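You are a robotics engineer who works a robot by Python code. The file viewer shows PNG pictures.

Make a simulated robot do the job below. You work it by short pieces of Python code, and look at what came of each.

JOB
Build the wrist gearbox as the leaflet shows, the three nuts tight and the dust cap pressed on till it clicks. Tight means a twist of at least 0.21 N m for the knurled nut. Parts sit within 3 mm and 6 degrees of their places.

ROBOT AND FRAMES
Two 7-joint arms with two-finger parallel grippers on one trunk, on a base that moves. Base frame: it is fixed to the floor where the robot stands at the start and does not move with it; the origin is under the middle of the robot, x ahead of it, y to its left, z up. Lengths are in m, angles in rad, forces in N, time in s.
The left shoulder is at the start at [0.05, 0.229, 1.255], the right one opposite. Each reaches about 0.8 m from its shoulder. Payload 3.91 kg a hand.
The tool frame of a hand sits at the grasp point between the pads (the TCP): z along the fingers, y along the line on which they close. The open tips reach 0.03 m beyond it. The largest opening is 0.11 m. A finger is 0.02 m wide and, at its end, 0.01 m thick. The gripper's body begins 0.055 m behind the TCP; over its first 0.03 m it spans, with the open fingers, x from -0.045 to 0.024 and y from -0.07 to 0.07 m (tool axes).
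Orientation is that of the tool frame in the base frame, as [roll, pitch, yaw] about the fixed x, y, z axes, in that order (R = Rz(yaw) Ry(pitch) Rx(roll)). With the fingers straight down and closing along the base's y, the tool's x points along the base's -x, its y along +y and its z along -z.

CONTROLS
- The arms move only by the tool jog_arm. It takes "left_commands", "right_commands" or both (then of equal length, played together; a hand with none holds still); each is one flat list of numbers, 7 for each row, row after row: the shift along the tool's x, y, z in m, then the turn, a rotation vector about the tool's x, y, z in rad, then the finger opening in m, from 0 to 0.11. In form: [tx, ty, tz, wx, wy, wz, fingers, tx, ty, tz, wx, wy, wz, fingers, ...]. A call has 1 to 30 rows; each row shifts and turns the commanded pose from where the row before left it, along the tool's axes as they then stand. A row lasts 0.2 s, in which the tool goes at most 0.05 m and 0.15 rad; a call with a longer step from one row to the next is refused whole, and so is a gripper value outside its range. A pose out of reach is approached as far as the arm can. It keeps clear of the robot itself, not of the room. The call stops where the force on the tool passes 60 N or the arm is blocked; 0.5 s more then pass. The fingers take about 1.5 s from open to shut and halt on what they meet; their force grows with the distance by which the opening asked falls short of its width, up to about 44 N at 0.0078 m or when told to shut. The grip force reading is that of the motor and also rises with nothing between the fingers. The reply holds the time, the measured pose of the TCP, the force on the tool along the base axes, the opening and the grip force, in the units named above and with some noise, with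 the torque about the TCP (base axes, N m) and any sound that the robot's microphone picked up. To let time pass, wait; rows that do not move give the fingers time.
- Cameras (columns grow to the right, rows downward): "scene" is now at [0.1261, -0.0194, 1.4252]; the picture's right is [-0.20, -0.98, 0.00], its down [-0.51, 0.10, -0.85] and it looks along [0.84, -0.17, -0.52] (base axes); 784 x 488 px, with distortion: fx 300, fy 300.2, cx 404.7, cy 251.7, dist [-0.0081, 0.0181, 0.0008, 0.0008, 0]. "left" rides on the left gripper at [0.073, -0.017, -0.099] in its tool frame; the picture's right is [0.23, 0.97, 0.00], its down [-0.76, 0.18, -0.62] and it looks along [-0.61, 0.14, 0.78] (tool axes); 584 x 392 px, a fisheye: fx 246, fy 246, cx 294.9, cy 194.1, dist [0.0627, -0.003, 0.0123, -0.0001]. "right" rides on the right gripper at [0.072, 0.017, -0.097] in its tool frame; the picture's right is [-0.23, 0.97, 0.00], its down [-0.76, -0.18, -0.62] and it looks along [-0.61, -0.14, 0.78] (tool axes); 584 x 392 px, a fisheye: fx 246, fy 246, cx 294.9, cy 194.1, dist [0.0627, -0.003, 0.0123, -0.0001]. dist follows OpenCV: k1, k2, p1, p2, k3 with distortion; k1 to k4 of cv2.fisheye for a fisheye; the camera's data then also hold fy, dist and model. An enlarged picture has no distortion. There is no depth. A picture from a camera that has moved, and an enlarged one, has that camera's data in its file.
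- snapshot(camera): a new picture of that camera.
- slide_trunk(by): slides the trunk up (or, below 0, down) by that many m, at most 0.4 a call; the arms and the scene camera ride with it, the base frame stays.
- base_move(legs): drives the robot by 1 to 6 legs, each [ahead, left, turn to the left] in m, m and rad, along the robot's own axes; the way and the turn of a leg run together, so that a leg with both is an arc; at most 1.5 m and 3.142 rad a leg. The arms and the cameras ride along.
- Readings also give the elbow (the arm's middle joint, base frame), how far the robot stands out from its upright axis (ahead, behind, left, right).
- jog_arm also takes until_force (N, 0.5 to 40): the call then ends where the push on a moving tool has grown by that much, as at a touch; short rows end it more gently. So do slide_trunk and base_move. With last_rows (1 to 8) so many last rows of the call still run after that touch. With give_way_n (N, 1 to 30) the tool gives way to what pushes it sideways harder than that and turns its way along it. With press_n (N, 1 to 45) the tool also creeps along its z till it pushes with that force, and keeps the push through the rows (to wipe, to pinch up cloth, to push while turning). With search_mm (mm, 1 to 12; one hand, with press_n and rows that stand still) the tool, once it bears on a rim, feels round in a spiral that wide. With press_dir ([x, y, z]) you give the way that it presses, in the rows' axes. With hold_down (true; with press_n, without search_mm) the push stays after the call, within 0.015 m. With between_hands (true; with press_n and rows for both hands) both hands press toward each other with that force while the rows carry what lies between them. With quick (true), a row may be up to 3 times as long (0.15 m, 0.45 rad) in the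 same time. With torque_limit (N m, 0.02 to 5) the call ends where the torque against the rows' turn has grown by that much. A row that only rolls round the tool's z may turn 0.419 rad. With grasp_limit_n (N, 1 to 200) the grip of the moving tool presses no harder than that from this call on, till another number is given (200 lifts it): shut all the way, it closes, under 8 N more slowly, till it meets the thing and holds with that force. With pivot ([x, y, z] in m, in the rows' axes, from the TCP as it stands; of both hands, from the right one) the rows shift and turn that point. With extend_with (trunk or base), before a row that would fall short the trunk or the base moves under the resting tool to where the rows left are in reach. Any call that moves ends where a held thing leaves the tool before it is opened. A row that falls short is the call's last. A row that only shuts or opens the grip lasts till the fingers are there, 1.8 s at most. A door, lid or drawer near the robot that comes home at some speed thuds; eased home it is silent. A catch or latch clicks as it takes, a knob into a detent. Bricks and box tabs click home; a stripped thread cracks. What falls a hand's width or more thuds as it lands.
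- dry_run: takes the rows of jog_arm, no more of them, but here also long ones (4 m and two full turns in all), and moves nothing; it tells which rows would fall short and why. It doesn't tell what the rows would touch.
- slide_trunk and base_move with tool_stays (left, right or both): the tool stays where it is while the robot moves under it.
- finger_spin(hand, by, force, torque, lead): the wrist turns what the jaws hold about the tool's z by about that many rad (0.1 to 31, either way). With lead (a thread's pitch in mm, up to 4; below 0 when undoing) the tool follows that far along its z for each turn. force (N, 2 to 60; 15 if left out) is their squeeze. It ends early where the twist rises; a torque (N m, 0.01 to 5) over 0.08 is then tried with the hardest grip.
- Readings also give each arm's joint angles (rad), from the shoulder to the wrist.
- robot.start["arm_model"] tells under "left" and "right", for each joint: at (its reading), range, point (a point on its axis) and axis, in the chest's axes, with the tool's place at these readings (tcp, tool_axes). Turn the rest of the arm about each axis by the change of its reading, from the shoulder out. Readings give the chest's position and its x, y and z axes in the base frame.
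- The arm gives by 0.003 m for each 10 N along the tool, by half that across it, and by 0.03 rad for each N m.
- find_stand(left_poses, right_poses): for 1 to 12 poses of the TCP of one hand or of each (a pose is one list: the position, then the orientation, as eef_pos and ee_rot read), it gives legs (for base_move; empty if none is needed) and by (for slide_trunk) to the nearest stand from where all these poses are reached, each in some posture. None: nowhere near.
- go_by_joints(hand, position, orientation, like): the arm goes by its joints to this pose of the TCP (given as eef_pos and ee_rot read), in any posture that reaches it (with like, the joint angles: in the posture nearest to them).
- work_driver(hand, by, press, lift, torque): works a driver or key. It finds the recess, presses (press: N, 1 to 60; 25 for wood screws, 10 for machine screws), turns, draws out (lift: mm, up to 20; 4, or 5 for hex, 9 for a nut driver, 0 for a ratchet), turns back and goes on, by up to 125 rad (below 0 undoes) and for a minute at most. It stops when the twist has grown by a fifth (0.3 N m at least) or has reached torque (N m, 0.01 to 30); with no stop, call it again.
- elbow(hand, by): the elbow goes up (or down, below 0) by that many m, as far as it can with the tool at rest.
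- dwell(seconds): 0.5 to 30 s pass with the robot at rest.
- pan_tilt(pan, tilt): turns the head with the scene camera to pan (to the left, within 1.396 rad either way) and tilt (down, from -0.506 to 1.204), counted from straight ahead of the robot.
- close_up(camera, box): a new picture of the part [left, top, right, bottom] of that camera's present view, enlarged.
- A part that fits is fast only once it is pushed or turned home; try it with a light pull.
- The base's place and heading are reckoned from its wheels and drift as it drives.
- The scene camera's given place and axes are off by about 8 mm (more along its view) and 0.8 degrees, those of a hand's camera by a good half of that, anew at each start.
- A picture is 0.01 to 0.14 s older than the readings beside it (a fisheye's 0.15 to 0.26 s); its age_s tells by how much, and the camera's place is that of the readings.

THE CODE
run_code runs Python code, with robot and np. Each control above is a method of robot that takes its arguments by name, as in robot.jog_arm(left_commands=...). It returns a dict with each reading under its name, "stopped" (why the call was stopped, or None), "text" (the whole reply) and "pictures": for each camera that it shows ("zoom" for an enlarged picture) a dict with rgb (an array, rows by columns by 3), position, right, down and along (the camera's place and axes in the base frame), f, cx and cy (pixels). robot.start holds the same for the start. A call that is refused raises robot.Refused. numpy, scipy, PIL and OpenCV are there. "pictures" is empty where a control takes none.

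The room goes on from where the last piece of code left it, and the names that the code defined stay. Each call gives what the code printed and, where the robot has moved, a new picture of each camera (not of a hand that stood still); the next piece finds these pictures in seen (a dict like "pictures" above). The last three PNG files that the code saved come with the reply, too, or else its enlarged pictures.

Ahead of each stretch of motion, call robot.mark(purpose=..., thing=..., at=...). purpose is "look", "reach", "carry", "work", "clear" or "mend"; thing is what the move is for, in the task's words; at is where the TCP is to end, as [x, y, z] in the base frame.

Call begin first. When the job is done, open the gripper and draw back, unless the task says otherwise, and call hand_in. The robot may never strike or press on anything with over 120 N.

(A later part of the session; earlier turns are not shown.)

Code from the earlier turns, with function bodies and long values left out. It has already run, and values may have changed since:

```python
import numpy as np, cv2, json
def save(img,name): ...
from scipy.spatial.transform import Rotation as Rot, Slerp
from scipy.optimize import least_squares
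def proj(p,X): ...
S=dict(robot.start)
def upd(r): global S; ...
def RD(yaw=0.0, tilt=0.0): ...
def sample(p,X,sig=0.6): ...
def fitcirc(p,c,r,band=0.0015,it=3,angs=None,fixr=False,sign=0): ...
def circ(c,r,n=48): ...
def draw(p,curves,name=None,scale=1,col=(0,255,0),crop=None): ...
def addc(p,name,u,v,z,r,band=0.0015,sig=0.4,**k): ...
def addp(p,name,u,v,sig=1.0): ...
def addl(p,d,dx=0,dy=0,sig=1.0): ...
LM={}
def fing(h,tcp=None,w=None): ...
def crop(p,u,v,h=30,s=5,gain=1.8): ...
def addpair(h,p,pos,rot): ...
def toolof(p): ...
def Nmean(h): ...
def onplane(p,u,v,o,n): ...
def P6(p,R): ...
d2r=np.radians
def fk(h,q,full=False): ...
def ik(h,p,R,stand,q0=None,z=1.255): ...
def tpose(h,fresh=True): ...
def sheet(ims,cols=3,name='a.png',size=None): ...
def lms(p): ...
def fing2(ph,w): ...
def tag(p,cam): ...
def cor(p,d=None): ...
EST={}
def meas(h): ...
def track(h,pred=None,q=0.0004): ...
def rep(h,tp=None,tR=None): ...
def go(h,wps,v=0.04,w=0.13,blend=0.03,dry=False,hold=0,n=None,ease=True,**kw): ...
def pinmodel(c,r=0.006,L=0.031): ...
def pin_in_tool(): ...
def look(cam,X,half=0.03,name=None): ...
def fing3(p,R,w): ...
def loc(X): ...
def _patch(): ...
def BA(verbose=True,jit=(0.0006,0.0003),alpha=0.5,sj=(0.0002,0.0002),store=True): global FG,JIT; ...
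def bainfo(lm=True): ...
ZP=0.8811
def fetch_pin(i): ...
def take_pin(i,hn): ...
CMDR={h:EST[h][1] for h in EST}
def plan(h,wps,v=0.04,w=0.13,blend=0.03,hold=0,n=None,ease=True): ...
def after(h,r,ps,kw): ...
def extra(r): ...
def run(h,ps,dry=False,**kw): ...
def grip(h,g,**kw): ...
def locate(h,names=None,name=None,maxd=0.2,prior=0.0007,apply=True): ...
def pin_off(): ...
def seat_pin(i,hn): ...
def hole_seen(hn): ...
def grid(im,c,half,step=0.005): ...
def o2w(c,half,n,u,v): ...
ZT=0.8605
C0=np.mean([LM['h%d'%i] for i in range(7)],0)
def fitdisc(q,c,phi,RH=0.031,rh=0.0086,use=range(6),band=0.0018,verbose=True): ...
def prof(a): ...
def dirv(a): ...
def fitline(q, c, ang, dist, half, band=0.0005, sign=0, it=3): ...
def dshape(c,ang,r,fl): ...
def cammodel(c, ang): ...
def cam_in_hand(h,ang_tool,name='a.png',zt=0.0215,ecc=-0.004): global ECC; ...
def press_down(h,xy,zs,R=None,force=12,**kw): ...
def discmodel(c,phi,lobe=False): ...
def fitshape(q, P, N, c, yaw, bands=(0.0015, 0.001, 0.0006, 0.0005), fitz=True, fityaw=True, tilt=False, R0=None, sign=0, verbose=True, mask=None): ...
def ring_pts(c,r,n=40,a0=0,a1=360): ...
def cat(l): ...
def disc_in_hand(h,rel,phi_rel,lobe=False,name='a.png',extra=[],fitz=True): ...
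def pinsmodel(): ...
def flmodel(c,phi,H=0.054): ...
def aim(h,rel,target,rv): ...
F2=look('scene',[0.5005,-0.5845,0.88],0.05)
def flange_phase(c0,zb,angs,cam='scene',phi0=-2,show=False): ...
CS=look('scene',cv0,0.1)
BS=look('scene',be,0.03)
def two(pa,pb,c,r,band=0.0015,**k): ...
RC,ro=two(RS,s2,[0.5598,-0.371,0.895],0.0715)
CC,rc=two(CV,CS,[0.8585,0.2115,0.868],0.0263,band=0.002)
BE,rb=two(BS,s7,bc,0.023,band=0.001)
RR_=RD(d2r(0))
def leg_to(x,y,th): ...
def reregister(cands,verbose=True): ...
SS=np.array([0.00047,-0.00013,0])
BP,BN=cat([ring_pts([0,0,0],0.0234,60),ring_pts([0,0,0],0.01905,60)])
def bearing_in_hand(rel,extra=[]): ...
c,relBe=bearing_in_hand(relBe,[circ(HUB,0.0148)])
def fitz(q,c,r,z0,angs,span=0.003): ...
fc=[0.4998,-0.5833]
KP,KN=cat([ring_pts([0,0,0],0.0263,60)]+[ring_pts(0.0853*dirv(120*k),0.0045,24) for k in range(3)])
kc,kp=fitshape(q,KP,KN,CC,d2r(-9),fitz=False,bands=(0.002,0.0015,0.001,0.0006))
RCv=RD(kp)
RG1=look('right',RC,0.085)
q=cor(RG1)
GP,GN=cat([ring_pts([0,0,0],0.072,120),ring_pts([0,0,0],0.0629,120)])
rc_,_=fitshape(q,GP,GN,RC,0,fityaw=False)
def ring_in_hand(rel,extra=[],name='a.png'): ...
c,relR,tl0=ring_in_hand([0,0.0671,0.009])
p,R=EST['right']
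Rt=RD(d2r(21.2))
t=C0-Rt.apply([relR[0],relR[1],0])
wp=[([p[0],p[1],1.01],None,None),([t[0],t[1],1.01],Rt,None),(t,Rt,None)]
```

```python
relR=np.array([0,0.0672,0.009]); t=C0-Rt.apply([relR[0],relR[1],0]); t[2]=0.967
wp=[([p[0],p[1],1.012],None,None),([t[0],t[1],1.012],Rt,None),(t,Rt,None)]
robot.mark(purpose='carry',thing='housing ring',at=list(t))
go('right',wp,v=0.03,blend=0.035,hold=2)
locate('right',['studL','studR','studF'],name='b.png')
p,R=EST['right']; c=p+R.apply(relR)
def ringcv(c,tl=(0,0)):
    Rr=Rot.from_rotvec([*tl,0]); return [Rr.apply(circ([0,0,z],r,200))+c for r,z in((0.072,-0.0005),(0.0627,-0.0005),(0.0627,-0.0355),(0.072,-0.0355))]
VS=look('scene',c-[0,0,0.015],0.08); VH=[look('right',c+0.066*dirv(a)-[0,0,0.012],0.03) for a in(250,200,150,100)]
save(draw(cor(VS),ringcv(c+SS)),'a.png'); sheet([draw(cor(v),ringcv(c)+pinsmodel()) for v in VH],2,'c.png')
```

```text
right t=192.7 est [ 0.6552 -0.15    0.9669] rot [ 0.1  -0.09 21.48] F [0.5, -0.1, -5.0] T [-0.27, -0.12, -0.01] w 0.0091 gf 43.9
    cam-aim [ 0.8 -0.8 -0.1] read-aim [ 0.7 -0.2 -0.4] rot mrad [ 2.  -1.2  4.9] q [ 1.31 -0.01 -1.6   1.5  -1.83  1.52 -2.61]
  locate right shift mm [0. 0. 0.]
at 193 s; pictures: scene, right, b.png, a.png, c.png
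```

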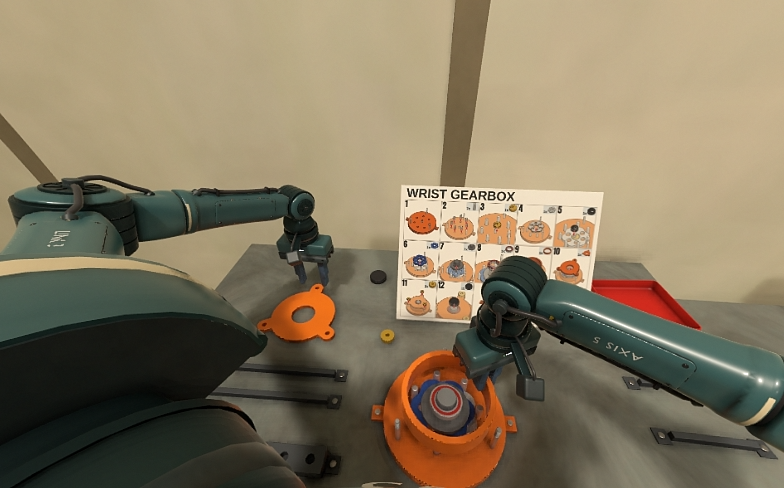

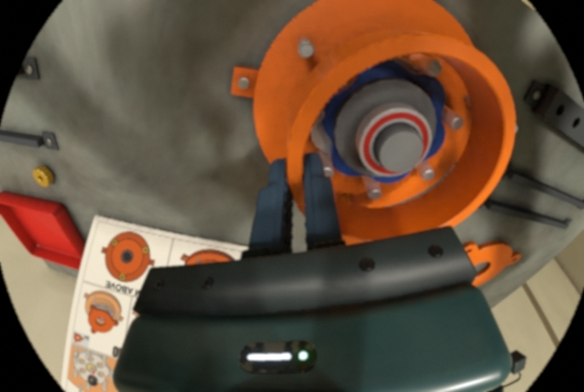

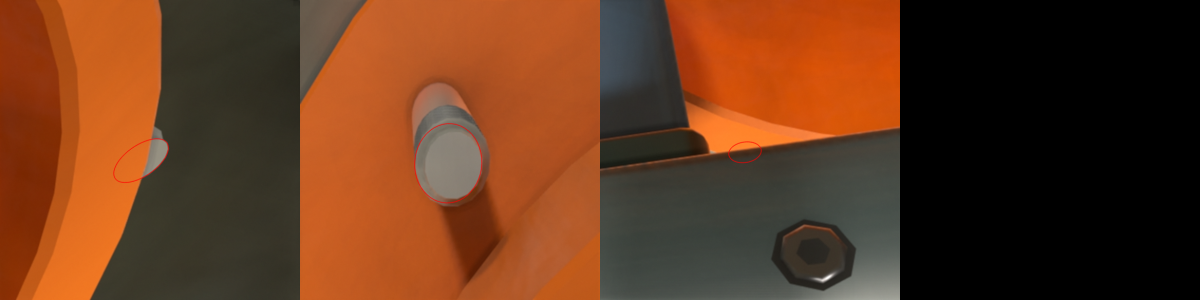

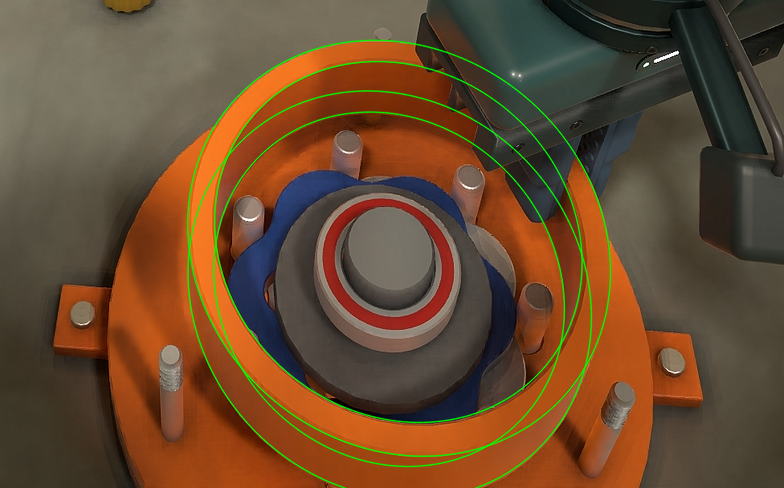

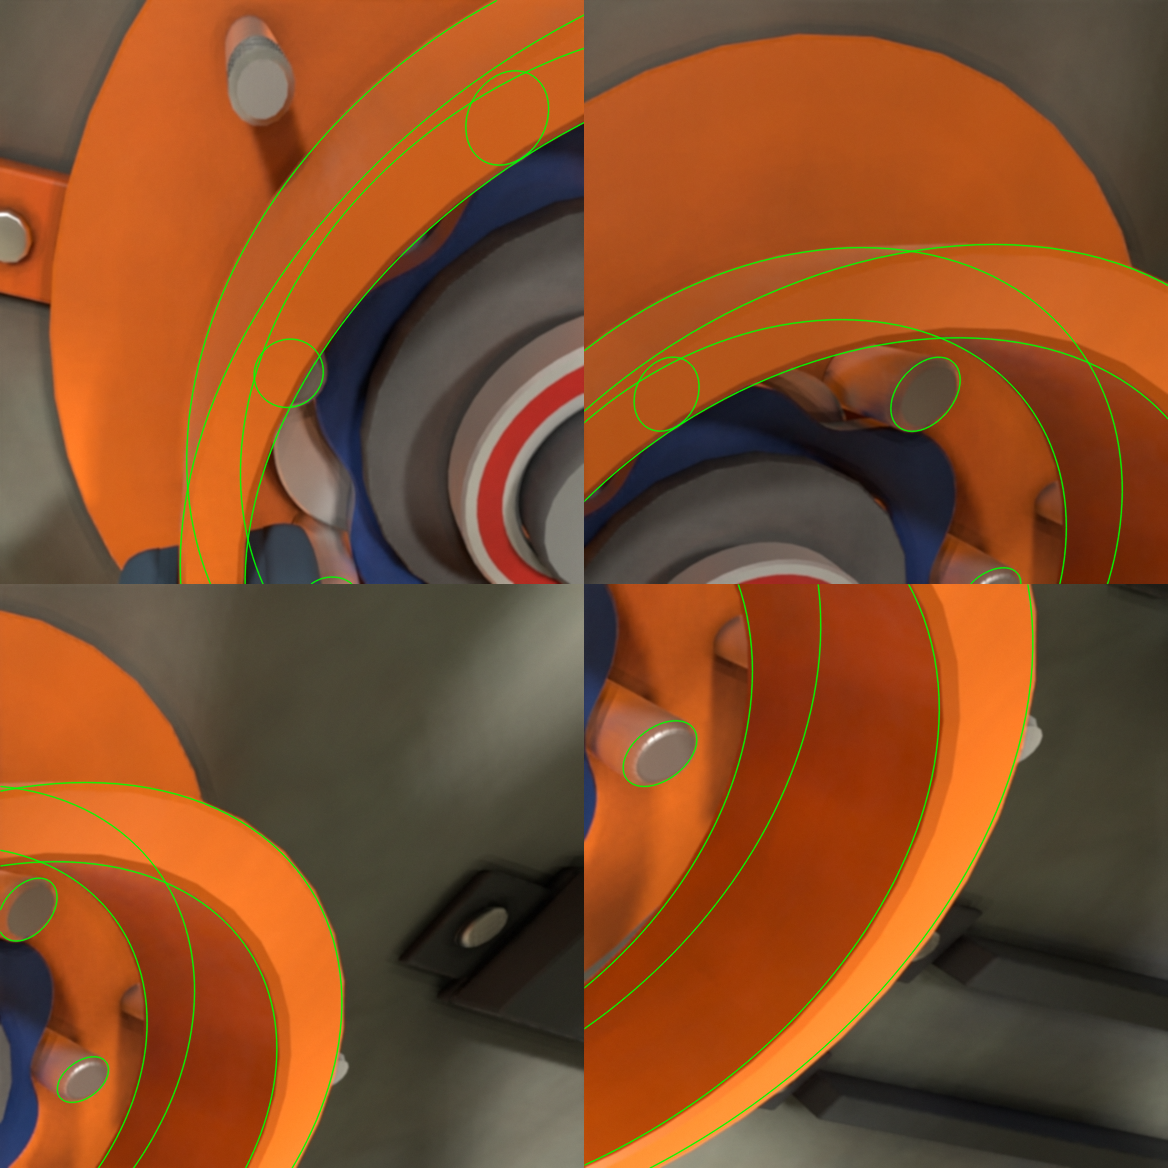

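```python
bt=np.array([C0[0],C0[1],0.9291])
q=cor(look('scene',bt,0.03)); bs,_=fitshape(q,BP,BN,bt+SS,0,fityaw=False,fitz=False); print('scene: bearing-C0',(bs-SS-C0)*1000)
sts=[]
for n in('studL','studR'):
    q=cor(look('scene',LM[n],0.012)); x=fitcirc(q,LM[n]+SS,0.003,band=0.001,sign=-1); print(n,(x[0]-LM[n])*1000)
q=cor(look('right',bt,0.03)); bh,_=fitshape(q,BP,BN,bt,0,fityaw=False); print('hand: bearing-C0',(bh-bt)*1000)
def fitmulti(views,x0,free,bands=(0.0015,0.001,0.0006)):
    # views: (q,P,N); x = centre(3), rotvec(3)
    x=np.array(x0,float)
    for b in bands:
        D=[]
        for q,P,N in views:
            R=Rot.from_rotvec(x[3:]); Pw=R.apply(P)+x[:3]; Nw=R.apply(N); ds=np.linspace(-b,b,41)
            g=np.linalg.norm(np.gradient(sample(q,Pw[:,None]+ds[None,:,None]*Nw[:,None]),axis=1),axis=2); k=g.argmax(1)
            w=np.clip(g-0.6*g.max(1,keepdims=True),0,None)*(np.abs(np.arange(41)[None]-k[:,None])<=6); d=(w*ds).sum(1)/np.maximum(w.sum(1),1e-9)
            E=proj(q,Pw+Nw*d[:,None]); Tn=proj(q,Pw+np.cross(R.apply([0,0,1]),Nw)*1e-4)-proj(q,Pw); Tn/=np.linalg.norm(Tn,axis=1)[:,None]; nn=np.stack([-Tn[:,1],Tn[:,0]],1)
            sc=np.abs(((proj(q,Pw+Nw*1e-3)-proj(q,Pw))*nn).sum(1)); H_,W_=q['rgb'].shape[:2]
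            ok=(E[:,0]>4)&(E[:,0]<W_-5)&(E[:,1]>4)&(E[:,1]<H_-5); D.append((q,P[ok],E[ok],nn[ok],sc[ok]))
        def f(y):
            z=x.copy(); z[free]=y; R=Rot.from_rotvec(z[3:])
            return np.concatenate([((proj(q,R.apply(P)+z[:3])-E)*nn).sum(1)/sc for q,P,E,nn,sc in D if len(P)])
        s=least_squares(f,x[free],loss='cauchy',f_scale=b*150,x_scale=[1e-3 if i<3 else 0.02 for i in free]); x[free]=s.x
    print('  multi',x[:3],'rot deg',np.round(np.degrees(x[3:]),2),'med',np.median(np.abs(s.fun)).round(3),'n',len(s.fun)); return x
def shifted(q,t): q=dict(q); q['position']=q['position']+t; return q
th=(bs-SS)-bh
views=[(shifted(cor(VS),-SS),*cat([ring_pts([0,0,-0.001],0.0627,80,50,260),ring_pts([0,0,-0.001],0.072,40,20,130)]))]
views+=[(shifted(cor(v),th),*cat([ring_pts([0,0,-0.001],0.0627,150,70,270),ring_pts([0,0,-0.001],0.072,100,80,190)])) for v in VH]
x=fitmulti(views,[*c,0,0,0],[0,1,2,3,4]); Rr=Rot.from_rotvec(x[3:]); rb_=x[:3]+Rr.apply([0,0,-0.036]); print('ring bottom - C0',(rb_-C0)*1000)
x1=fitmulti(views[:1],x,[0,1]); x2=fitmulti(views[1:],x,[0,1])
```

```text
shape [ 0.6312 -0.0874  0.9291] yaw 0.0 tilt [0. 0.] med 0.035 inl 0.95
scene: bearing-C0 [ 0.1778 -0.2128 48.6395]
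studL [ 0.6305 -0.1678  0.    ]
studR [ 0.5094 -0.0006  0.    ]
  shape [ 0.631  -0.0867  0.9291] yaw 0.0 tilt [0. 0.] med 0.034 inl 0.94
hand: bearing-C0 [ 0.4686  0.3467 -0.0382]
  multi [ 0.6302 -0.0877  0.9585] rot deg [ 0.32 -0.15  0.  ] med 0.06 n 490
ring bottom - C0 [-0.2513 -0.445  42.0176]
  multi [ 0.6303 -0.0877  0.9585] rot deg [ 0.32 -0.15  0.  ] med 0.075 n 120
  multi [ 0.6302 -0.0878  0.9585] rot deg [ 0.32 -0.15  0.  ] med 0.052 n 370
at 193 s; pictures: 871_zoom.png, 873_zoom.png, 875_zoom.png
```

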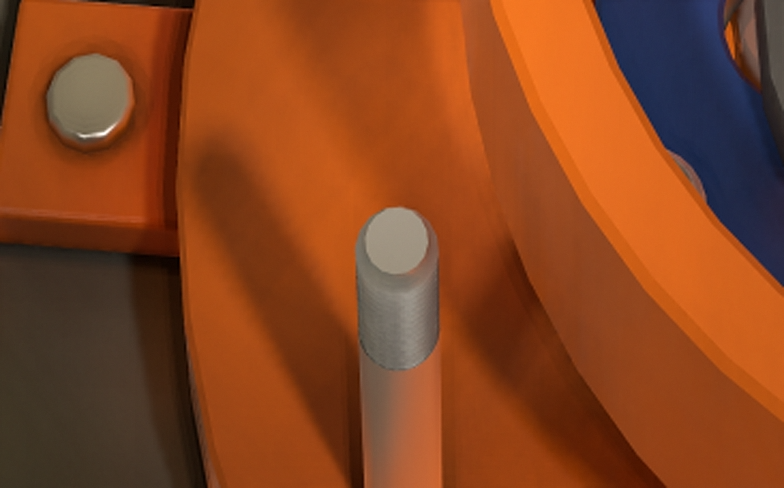

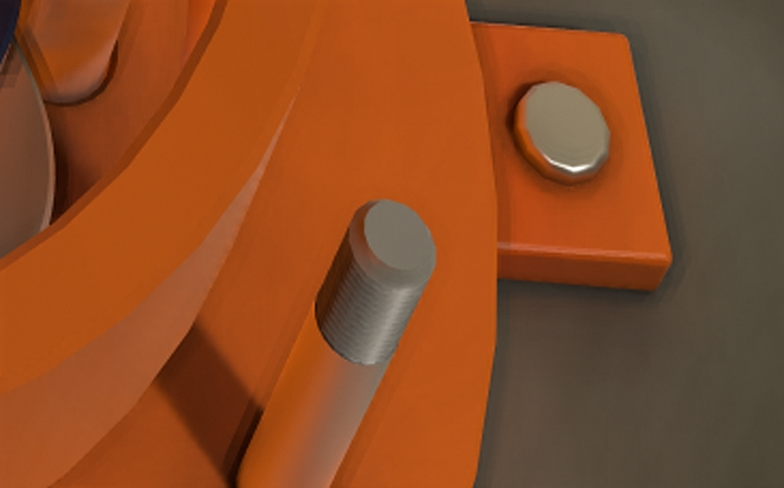

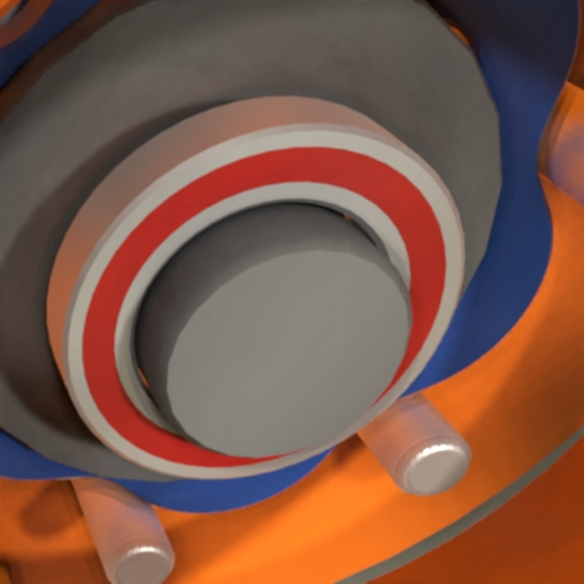

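```python
p,R=EST['right']; xy=p+[0.00025,0.00045,0]
robot.mark(purpose='work',thing='housing ring round the pins',at=[xy[0],xy[1],0.9255])
press_down('right',xy,[0.964,0.960,0.958,0.9565,0.955,0.953,0.949,0.944,0.939,0.934,0.930,0.9275,0.926,0.9245,0.923,0.9215,0.920,0.9185,0.917],force=7)
```

```text
>> stopped in row 15 (right hand): the force on the tool changed by as much as was asked; the commanded pose now lies on the row's line, as far along as the tool got | 
right t=196.2 est [ 0.6555 -0.1503  0.9281] rot [ 0.15 -0.02 21.25] F [0.1, -0.5, -2.7] T [-0.23, -0.09, -0.04] w 0.0091 gf 44.0
    cam-aim [-0.4 -0.6 10.8] read-aim [ 0.6 -1.1 11.3] rot mrad [2.6 0.2 0.9] q [ 1.25 -0.02 -1.66  1.45 -1.87  1.46 -2.63]
at 196 s; pictures: scene, right
```

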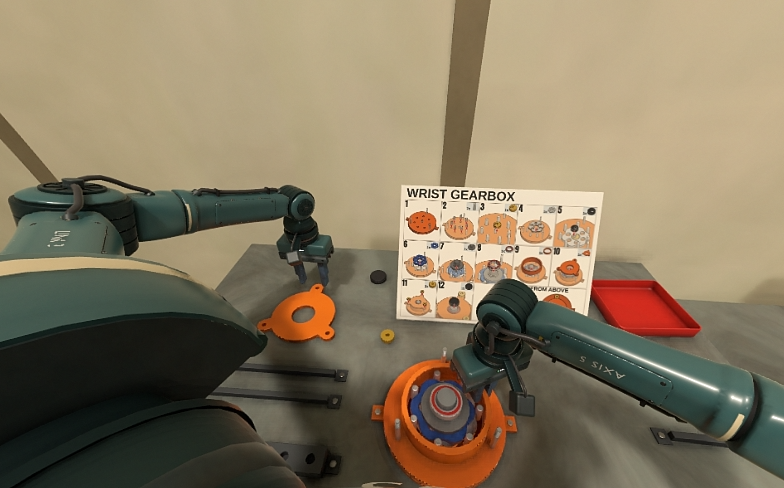

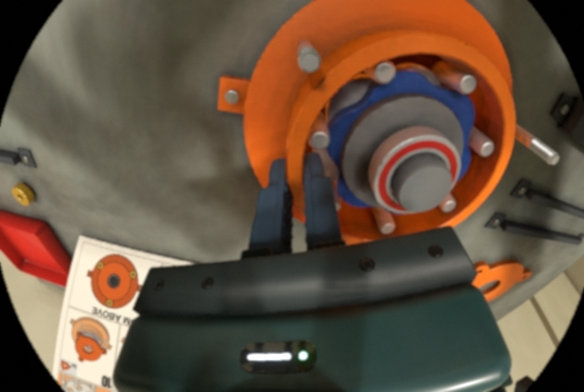

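```python
p,R=EST['right']; tpk=np.array([0.68,-0.45,1.01]); robot.mark(purpose='clear',thing='housing ring',at=list(tpk)); grip('right',0.018)
p,R=EST['right']
go('right',[([p[0],p[1],1.0],None,0.018),(tpk,RD(d2r(-20)),0.044)],blend=0.035)
VS=look('scene',[C0[0],C0[1],0.91],0.08); q=shifted(cor(VS),-SS)
x=fitmulti([(q,*cat([ring_pts([0,0,-0.001],0.0627,150),ring_pts([0,0,-0.001],0.072,100,-90,90)]))],[C0[0],C0[1],0.9191,0,0,0],[0,1,2]); print((x[:3]-C0)*1000)
save(draw(q,[circ(x[:3]+[0,0,z],r,200) for r,z in((0.072,-0.001),(0.0627,-0.001))]+[circ([x[0],x[1],ZP+0.001],0.072,200)]),'a.png')
track('left',EST['left'][0],0.0002)
ear=kc+0.085*dirv(np.degrees(kp))
CE1=look('left',ear-0.008*dirv(-9),0.03); CE2=look('left',kc+0.01*dirv(-9),0.035)
def covercv(c,ph,tl=(0,0)):
    R=Rot.from_rotvec([*tl,0])*Rot.from_euler('z',ph); o=[circ([0,0,0],0.0263,80),circ([0,0,0],0.072,160)]
    for k in range(3):
        e=0.085*dirv(120*k); o+=[circ(e,0.0046),circ(e,0.015)]
    return [R.apply(a)+c for a in o]
sheet([draw(cor(v),covercv(kc,kp)) for v in(CE1,CE2)],2,'b.png')
```

```text
right t=196.8 est [ 0.6556 -0.1496  0.9282] rot [ 0.09 -0.01 21.38] F [-0.7, -0.3, -1.2] T [-0.01, -0.04, 0.0] w 0.0183 gf 0.0
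    cam-aim [0.1 0.9 0.3] read-aim [0.1 2.2 0.3] rot mrad [1.5 0.1 3.2] q [ 1.25 -0.03 -1.66  1.45 -1.87  1.46 -2.63]
right t=199.6 est [ 0.6797 -0.4505  1.0098] rot [ -0.01  -0.21 -20.09] F [-0.1, 0.4, 0.7] T [-0.01, -0.01, 0.0] w 0.0443 gf 0.0
    cam-aim [-1.  -1.4 -0.9] read-aim [-0.2 -0.6  0.3] rot mrad [-0.8 -3.6 -1.6] q [ 1.42  0.38 -1.48  1.13 -1.71  1.54 -2.66]
  multi [ 0.6301 -0.0876  0.9202] rot deg [0. 0. 0.] med 0.105 n 250
[-0.4072 -0.5107 39.7113]
at 200 s; pictures: scene, right, a.png, b.png
```

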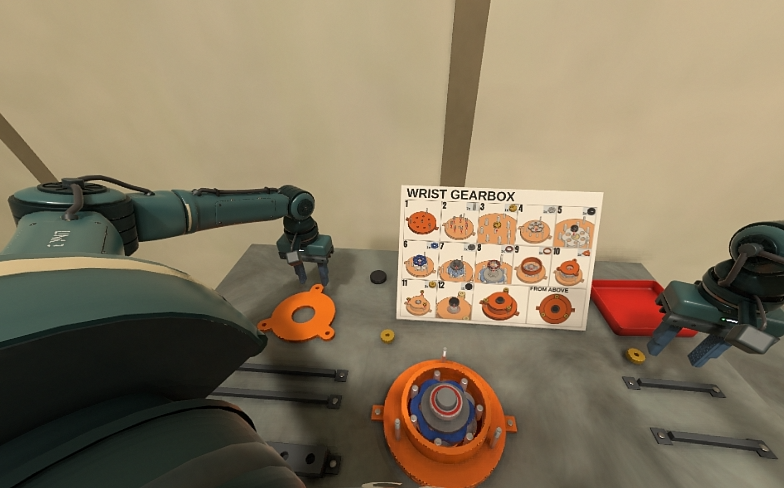

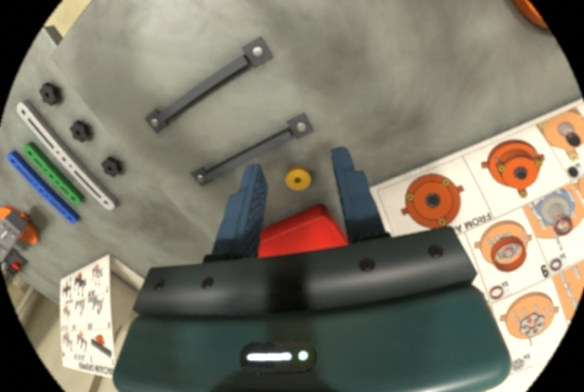

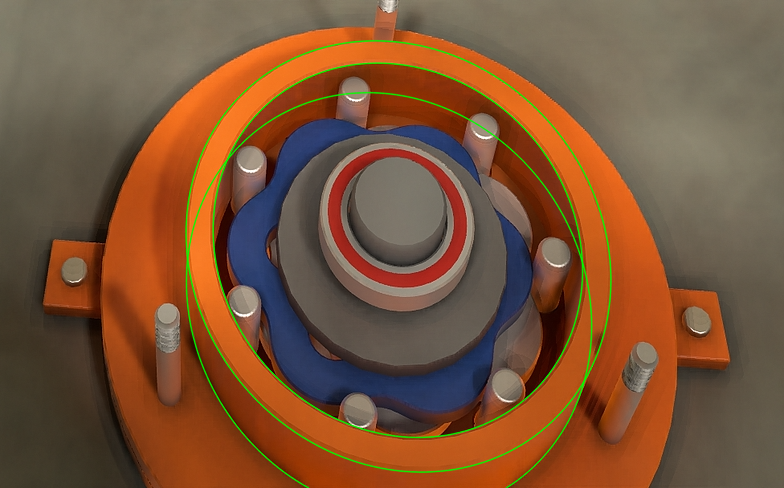

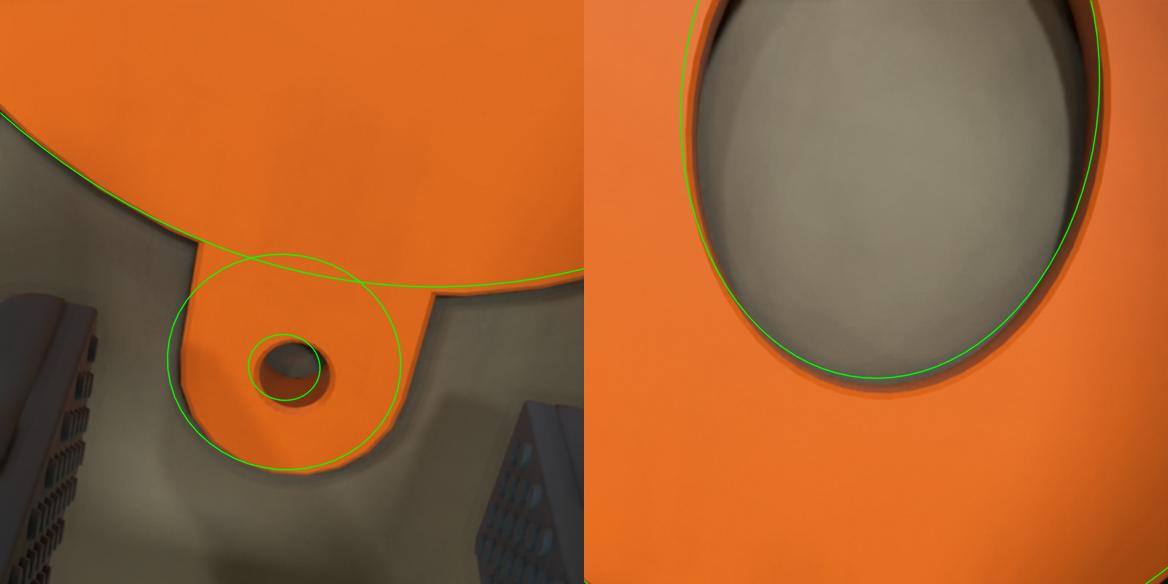

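```python
def line_pts(a,b,n,nrm): return np.linspace(a,b,n),np.tile(np.array(nrm,float),(n,1))
EH=0.085
def cover_pts(): return cat([ring_pts([0,0,-0.0006],0.0263,90),ring_pts([EH,0,-0.0006],0.0046,40),ring_pts([0,0,-0.0006],0.072,60,14,70),ring_pts([0,0,-0.0006],0.072,60,-70,-14)])
CE3=look('left',kc+0.05*dirv(-9),0.06)
x=fitmulti([(cor(v),*cover_pts()) for v in(CE1,CE2,CE3)],[*(kc+[0.0008,0.0012,0]),0,0,kp],[0,1,2,5],bands=(0.002,0.0015,0.001,0.0006))
kc2=x[:3]; kp2=x[5]; q=cor(CE1); a0=np.degrees(kp2)
for s in(90,-90): print(fitline(q,kc2+0.078*dirv(a0)-[0,0,0.0006],a0+s,0.0148,0.005,band=0.0008))
print(fitcirc(q,kc2+EH*dirv(a0)-[0,0,0.0006],0.0046,band=0.0006)[:3],kc2+EH*dirv(a0))
sheet([draw(cor(v),covercv(kc2-[0,0,0.0006],kp2)) for v in(CE1,CE3)],2,'b.png')
```

```text
multi [0.8578 0.2127 0.8691] rot deg [ 0.    0.   -8.92] med 0.09 n 358
(np.float64(81.08418319404056), np.float64(0.015106239686519082), np.float64(0.004518002355759289))
(np.float64(-98.84791504069486), np.float64(0.015032880238391007), np.float64(0.0067370631117469465))
(array([0.9419, 0.1995, 0.8685]), np.float64(0.004657126525690494), 7.692896932946e-06) [0.9418 0.1995 0.8691]
at 200 s; pictures: b.png
```

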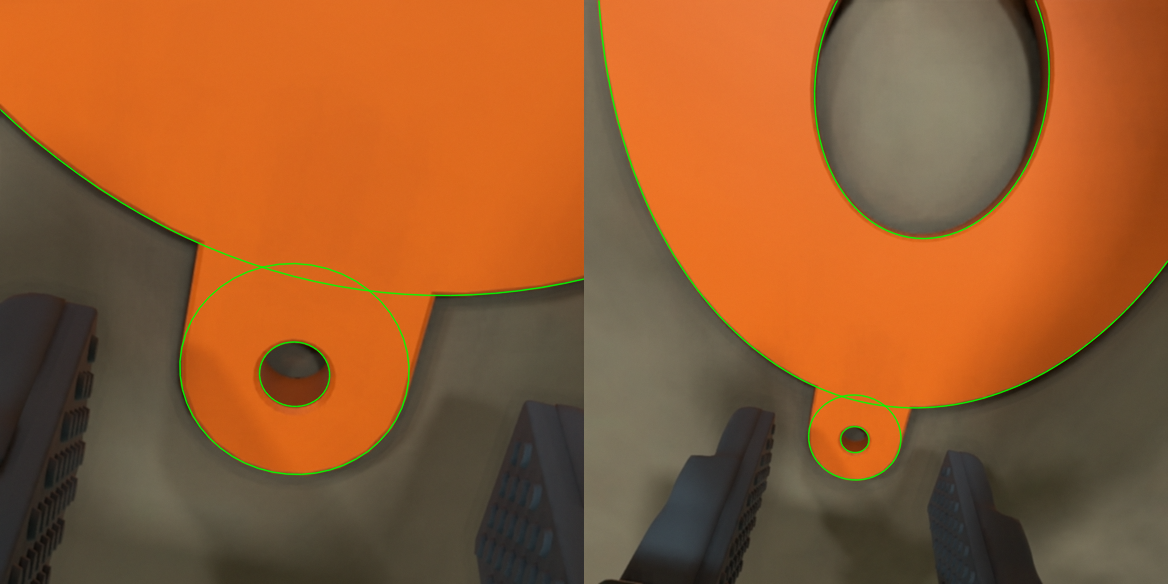

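```python
RCv=RD(kp2); t=np.array([0.9416,0.1995,0.8908])-0.0045*dirv(a0)
robot.mark(purpose='reach',thing='cover',at=list(t))
go('left',[(t,RCv,0.042)],v=0.014); grip('left',0.0)
p,R=EST['left']
robot.mark(purpose='carry',thing='cover',at=[0.711,-0.093,0.975])
go('left',[(p+[0,0,0.025],None,None)],v=0.008,hold=2)
def cover_in_hand(x0=None,name='a.png',extra=[],scene=False):
    p,R=EST['left']; yaw=(R*RD().inv()).as_rotvec()[2]
    c=p+R.apply([0.0805,0,0.021]) if x0 is None else x0[:3]
    vs=[look('left',p+R.apply([0.003,0,0.021]),0.028),look('left',p+R.apply([0.04,0,0.021]),0.055)]
    P,N=cat([ring_pts([0,0,-0.0006],0.0263,90,-80,80),ring_pts([EH,0,-0.0006],0.00465,40),ring_pts([0,0,-0.0006],0.072,60,24,70),ring_pts([0,0,-0.0006],0.072,60,-70,-24),ring_pts([EH,0,-0.0006],0.015,20,-50,50)])
    x=fitmulti([(cor(v),P,N) for v in vs],[*c,0,0,yaw] if x0 is None else x0,[0,1,2,3,4,5],bands=(0.002,0.0015,0.001,0.0006))
    Rr=Rot.from_rotvec(x[3:]); nz=Rr.apply([0,0,1]); print('  centre in tool',R.inv().apply(x[:3]-p)*1000,'normal',nz,'tilt deg',np.degrees(np.arccos(nz[2])))
    cv=[Rr.apply(a)+x[:3] for a in covercv(np.array([0,0,-0.0006]),0)]
    sheet([draw(cor(v),cv+extra) for v in vs],2,name); return x,cv
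x,cv=cover_in_hand()
v=look('scene',x[:3],0.1); save(draw(cor(v),cv),'b.png')
```

```text
left t=201.0 est [0.937  0.2003 0.8906] rot [-0.17  0.15 -9.21] F [0.4, 0.7, 0.5] T [0.04, -0.02, -0.06] w 0.0418 gf 0.7
    cam-aim [-1.6  0.1 -0.2] read-aim [ 0.3  0.5 -1.2] rot mrad [-2.8  2.8 -5.1] q [ 1.01  1.31 -1.43  1.31  1.54 -1.15  0.46]
left t=201.8 est [0.9368 0.2004 0.8905] rot [-0.14  0.1  -9.23] F [0.1, 1.4, 0.6] T [0.0, -0.01, 0.03] w 0.0299 gf 44.5
    cam-aim [-1.5  0.1 -0. ] read-aim [ 0.4  0.5 -1. ] rot mrad [-2.3  2.  -5.5] q [ 1.01  1.31 -1.43  1.31  1.54 -1.15  0.46]
left t=203.5 est [0.9369 0.2005 0.9156] rot [-0.35  0.07 -9.13] F [0.5, -0.6, -3.6] T [0.0, -0.25, -0.05] w 0.0299 gf 43.7
    cam-aim [0.  0.7 0.5] read-aim [0.2 0.7 0.4] rot mrad [-5.9  1.7 -3.6] q [ 1.04  1.34 -1.4   1.36  1.53 -1.21  0.47]
  multi [0.8574 0.213  0.8811] rot deg [-1.1  -9.16 -9.02] med 0.06 n 338
  centre in tool [80.4301 -0.1212 34.5633] normal [-0.157   0.0316  0.9871] tilt deg 9.21385593511242
at 204 s; pictures: scene, left, a.png, b.png
```

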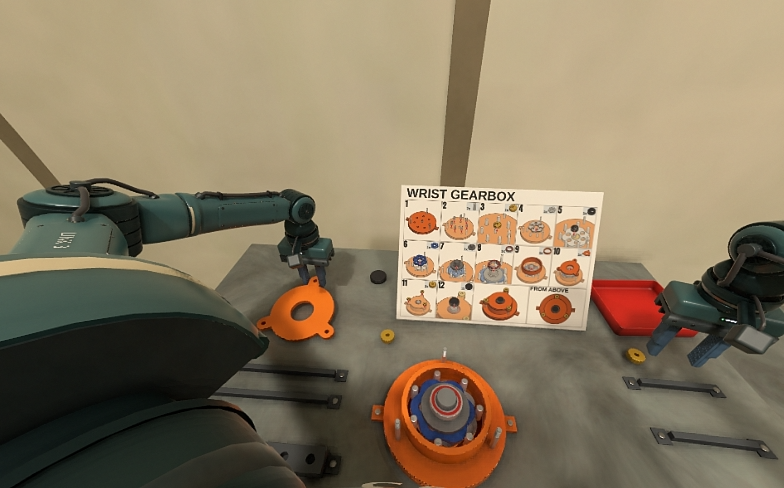

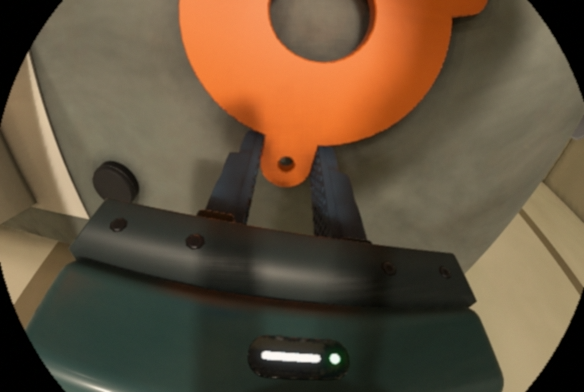

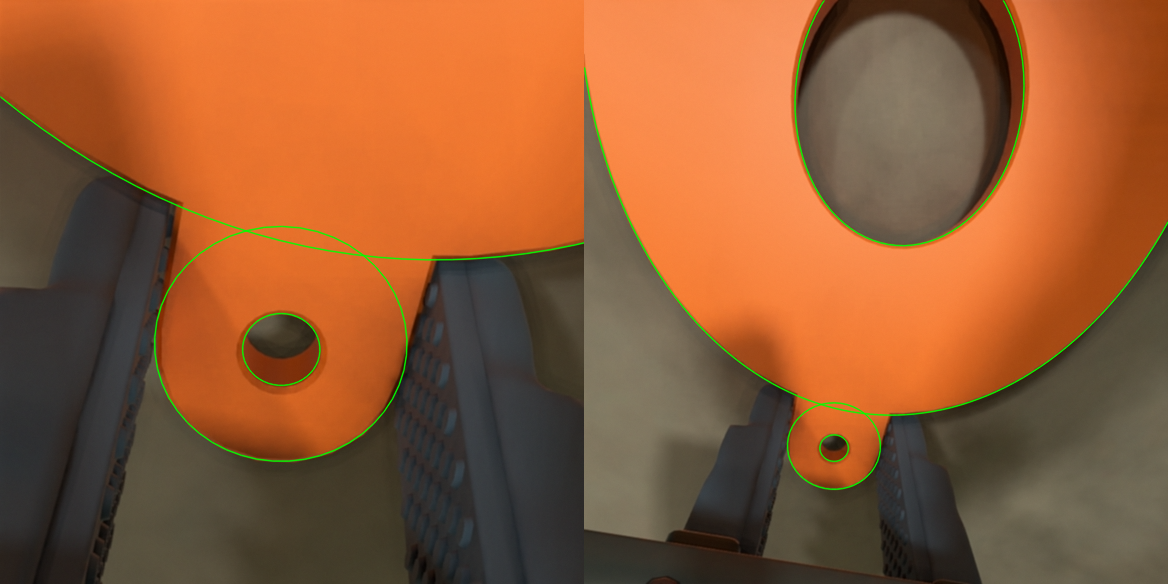

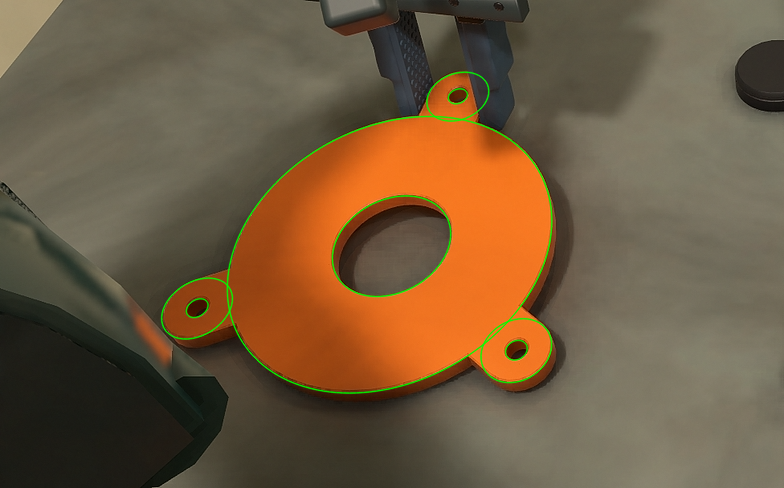

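```python
r=upd(robot.dwell(seconds=1.0)); print(r['left_contact_force'],r['left_wrist_torque'],r['right_contact_force'])
x,cv=cover_in_hand(x)
for st in [(0.29,0.08,0.0),(0.29,0.06,-0.15),(0.29,0.10,-0.2)]:
    print(st)
    for n,(h,p_,y) in {'earL':('left',[.827,.288,.891],-69),'earF':('left',[.937,.2,.891],-9),'earR':('right',[.806,.15,.891],51),'sL':('left',[.595,-.015,.95],-64),'sF':('left',[.71,-.093,.95],-4),'sR':('right',[.585,-.153,.95],55)}.items():
        q_,e=ik(h,p_,RD(d2r(y)),st,q0=S[h+'_joint angles'],z=1.258); print('  ',n,np.round(q_,2),round(e,1))
```

```text
[-0.4, 0.0, -3.7] [-0.04, -0.18, -0.01] [0.2, 0.4, -0.7]
  multi [0.8575 0.2131 0.8807] rot deg [-1.27 -9.4  -9.14] med 0.063 n 338
  centre in tool [80.3588  0.0389 34.9659] normal [-0.1609  0.0351  0.9863] tilt deg 9.479227755878584
(0.29, 0.08, 0.0)
   earL [ 1.18  0.57 -1.49  1.25  1.3  -1.34 -0.51] 0.0
   earF [ 1.27 -0.11 -1.46  0.13  1.39 -1.26  0.09] 17.8
   earR [ 1.36 -0.14 -1.9   0.88 -1.57  1.2  -2.95] 13.2
   sL [ 1.25 -0.02 -1.67  1.72  1.24 -1.53  0.64] 0.0
   sF [ 1.23 -0.33 -1.53  0.96  1.22 -1.51  1.23] 0.0
   sR [ 1.24  1.15 -1.71  2.35 -1.98  1.36 -2.85] 0.0
(0.29, 0.06, -0.15)
   earL [ 1.18  0.86 -1.56  1.43  1.35 -1.26 -0.45] 0.0
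   earF [ 1.24  0.3  -1.48  0.58  1.4  -1.31  0.29] 0.0
   earR [ 1.33 -0.35 -1.9   0.77 -1.62  1.19 -2.95] 41.0
   sL [ 1.3   0.19 -1.71  1.9   1.26 -1.48  0.78] 0.0
   sF [ 1.18 -0.05 -1.44  1.27  1.15 -1.59  1.37] 0.0
   sR [ 1.34  0.87 -1.77  2.23 -1.92  1.37 -2.84] 0.0
(0.29, 0.1, -0.2)
   earL [ 1.16  0.86 -1.53  1.48  1.32 -1.28 -0.35] 0.0
   earF [ 1.23  0.31 -1.44  0.64  1.35 -1.32  0.38] 0.0
   earR [ 1.37 -0.32 -1.96  0.85 -1.57  1.16 -2.95] 42.3
   sL [ 1.32  0.11 -1.72  1.81  1.29 -1.46  0.81] 0.0
   sF [ 1.29 -0.12 -1.58  1.14  1.31 -1.48  1.4 ] 0.0
   sR [ 1.56  0.89 -2.    2.19 -1.84  1.22 -2.95] 0.0
at 205 s; pictures: scene, a.png
```

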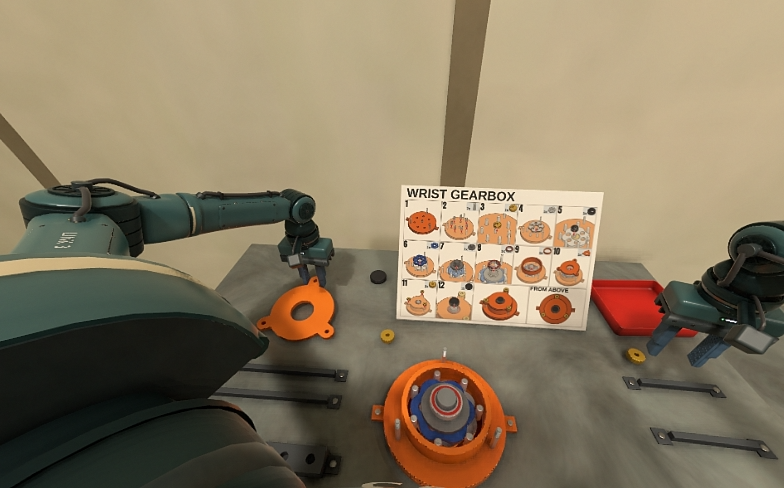

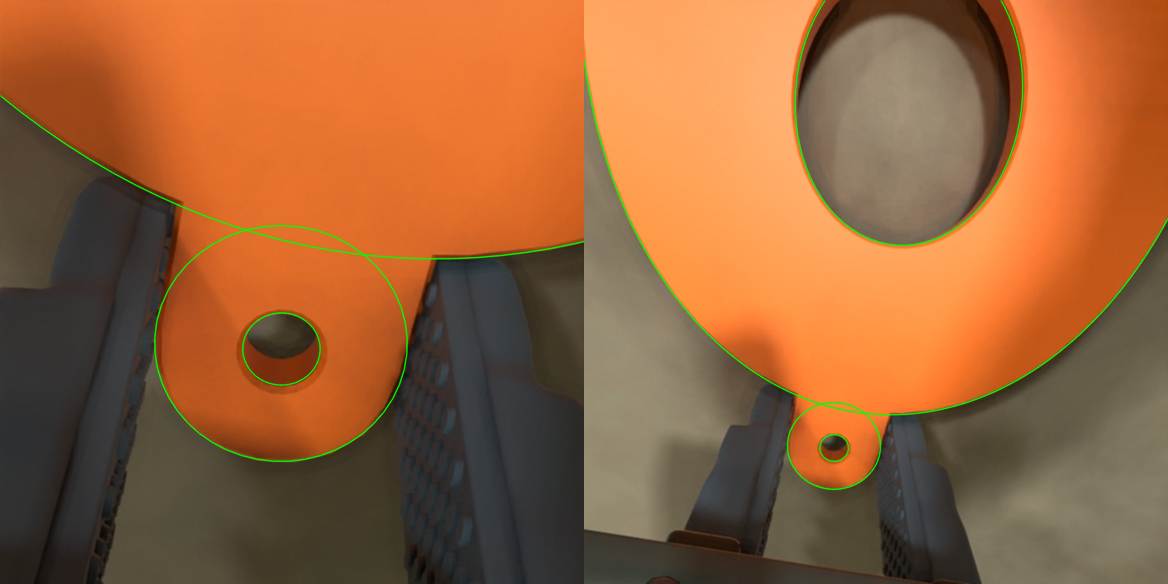

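```python
p,R=EST['left']
robot.mark(purpose='mend',thing='cover',at=[p[0],p[1],0.8906])
go('left',[([p[0],p[1],0.8908],None,None)],v=0.008); grip('left',0.044)
p,R=EST['left']; t=kc2+dirv(a0+90)*0.048; t[2]=0.912
robot.mark(purpose='reach',thing='cover',at=list(t))
go('left',[([p[0],p[1],0.925],None,0.046),([t[0],t[1],0.925],None,0.057),(t,None,0.057)],v=0.025,blend=0.015,hold=2)
def cover_views(h,c,ph):
    return [v for v in [look(h,c,0.035)]+[look(h,c+0.08*dirv(np.degrees(ph)+a),0.024) for a in(120,240)] if v is not None]
CPs=cat([ring_pts([0,0,-0.0006],0.0263,90)]+[ring_pts(EH*dirv(a)-[0,0,0.0006],0.00465,40) for a in(120,240)]+[ring_pts(EH*dirv(a)-[0,0,0.0006],0.015,20,a-70,a+70) for a in(120,240)])
vs=cover_views('left',kc2,kp2)
x=fitmulti([(cor(v),*CPs) for v in vs],[*kc2,0,0,kp2],[0,1,2,5],bands=(0.003,0.002,0.0015,0.001,0.0006))
sheet([draw(cor(v),covercv(x[:3]-[0,0,0.0006],x[5])) for v in vs],3,'a.png')
```

```text
left t=206.1 est [0.9369 0.2004 0.8908] rot [-0.05  0.91 -9.17] F [0.9, -0.5, -0.1] T [0.2, 0.15, 0.01] w 0.0299 gf 43.3
    cam-aim [ 0.4 -1.   0.6] read-aim [ 0.3 -0.3 -0.2] rot mrad [ 0.4 15.8 -4.4] q [ 1.    1.3  -1.41  1.3   1.54 -1.18  0.45]
left t=207.0 est [0.9371 0.2001 0.8911] rot [ 0.11  0.74 -9.26] F [0.0, 0.0, 0.1] T [-0.03, 0.02, 0.0] w 0.0437 gf 0.1
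    cam-aim [ 0.3 -2.   1.7] read-aim [ 1.2 -0.8  1. ] rot mrad [ 2.4 -3.2 -1.4] q [ 1.    1.3  -1.41  1.3   1.53 -1.17  0.46]
left t=209.4 est [0.865  0.2602 0.9113] rot [-0.33  0.25 -9.26] F [0.2, 0.4, 0.0] T [0.02, 0.02, 0.03] w 0.0572 gf 0.1
    cam-aim [-0.9  0.1 -1.9] read-aim [-0.4  0.6 -2.5] rot mrad [ -5.9 -11.   -1.5] q [ 0.91  1.61 -1.44  1.64  1.57 -1.04  0.49]
  multi [0.8581 0.2125 0.8703] rot deg [ 0.    0.   -9.23] med 0.093 n 210
at 209 s; pictures: scene, left, a.png
```

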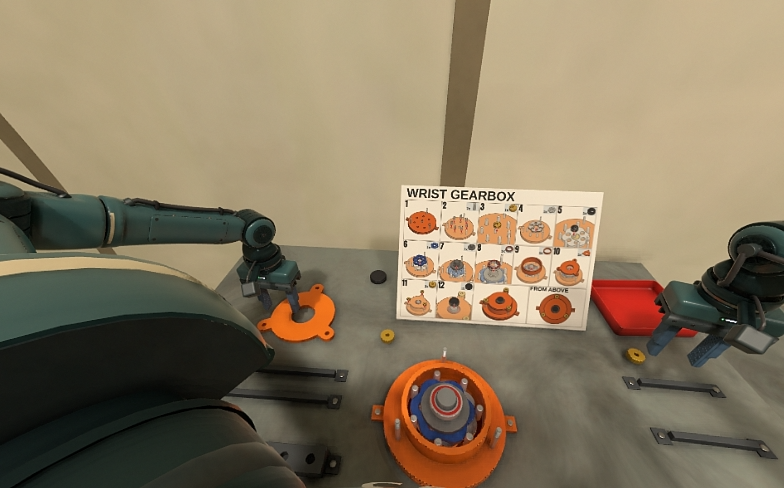

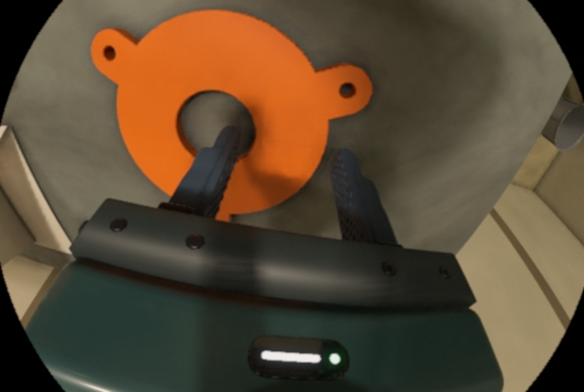

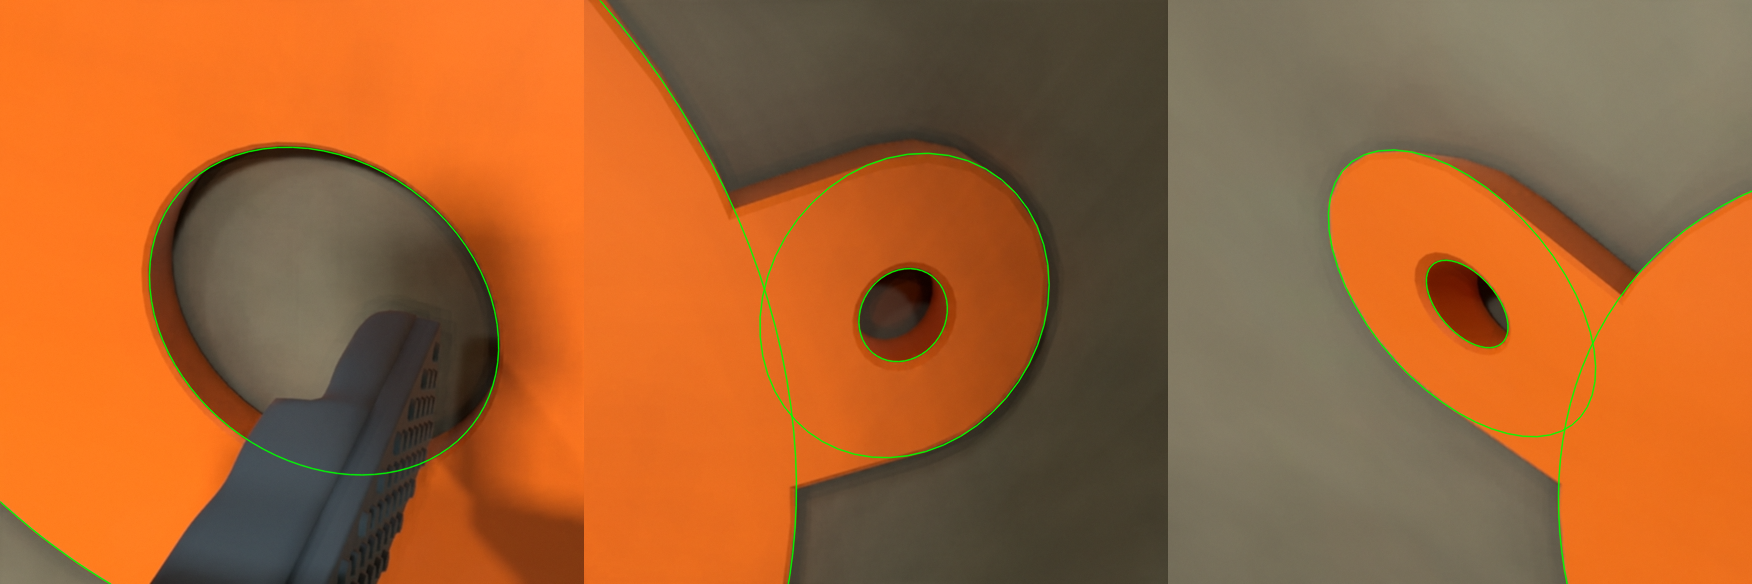

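```python
CMDR['left']=EST['left'][1]; kc3=x[:3]; kp3=x[5]; RCv=RD(kp3)
t=kc3+dirv(np.degrees(kp3)+90)*0.0482; t[2]=kc3[2]+0.0232
robot.mark(purpose='reach',thing='cover',at=list(t))
go('left',[(t,RCv,0.056)],v=0.014); grip('left',0.03)
p,R=EST['left']
robot.mark(purpose='carry',thing='cover',at=[0.634,-0.039,0.98])
go('left',[(p+[0,0,0.025],None,None)],v=0.012,hold=2)
def cover_in_hand(rel=None,name='a.png',extra=[]):
    p,R=EST['left']; yaw=(R*RD().inv()).as_rotvec()[2]
    c=p+R.apply([0,-0.0482,0.0232] if rel is None else rel); vs=cover_views('left',c,yaw)
    x=fitmulti([(cor(v),*CPs) for v in vs],[*c,0,0,yaw],[0,1,2,3,4,5],bands=(0.002,0.0015,0.001,0.0006))
    Rr=Rot.from_rotvec(x[3:]); nz=Rr.apply([0,0,1]); rel=R.inv().apply(x[:3]-p); print('  centre in tool',rel*1000,'normal',nz,'tilt deg',np.degrees(np.arccos(nz[2])))
    cv=[Rr.apply(a)+x[:3] for a in covercv(np.array([0,0,-0.0006]),0)]
    sheet([draw(cor(v),cv+extra) for v in vs],3,name); return x,rel,cv
x,relC,cv=cover_in_hand()
```

```text
left t=210.7 est [0.8655 0.2601 0.893 ] rot [ 0.1   0.15 -9.27] F [0.2, -0.4, 0.1] T [-0.01, 0.03, -0.02] w 0.0564 gf 0.0
    cam-aim [-1.   0.1 -1.4] read-aim [-1.3  0.1 -2.1] rot mrad [ 1.9  2.5 -0.7] q [ 0.88  1.58 -1.46  1.61  1.55 -1.    0.5 ]
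left t=211.5 est [0.8656 0.2601 0.893 ] rot [ 0.16 -0.34 -9.35] F [0.1, -0.2, -0.4] T [-0.04, -0.02, -0.05] w 0.0466 gf 44.0
    cam-aim [ 0.2  1.  -0.9] read-aim [ 1.1 -0.5  0.4] rot mrad [ 2.4 -6.2 -2.1] q [ 0.88  1.58 -1.46  1.62  1.54 -0.99  0.5 ]
left t=213.0 est [0.8657 0.2601 0.9178] rot [ 0.17  0.07 -9.39] F [0.3, 0.1, -4.5] T [0.19, -0.02, -0.01] w 0.0466 gf 44.3
    cam-aim [ 0.7 -0.2 -0.1] read-aim [ 0.5 -0.3 -1.1] rot mrad [ 3.1  1.1 -2.7] q [ 0.91  1.62 -1.41  1.66  1.56 -1.07  0.5 ]
  multi [0.8578 0.2123 0.8953] rot deg [ 0.04  0.19 -8.43] med 0.054 n 210
  centre in tool [  0.0201 -48.5178  22.4453] normal [ 0.0032 -0.001   1.    ] tilt deg 0.19397610065814835
at 213 s; pictures: scene, left, a.png
```

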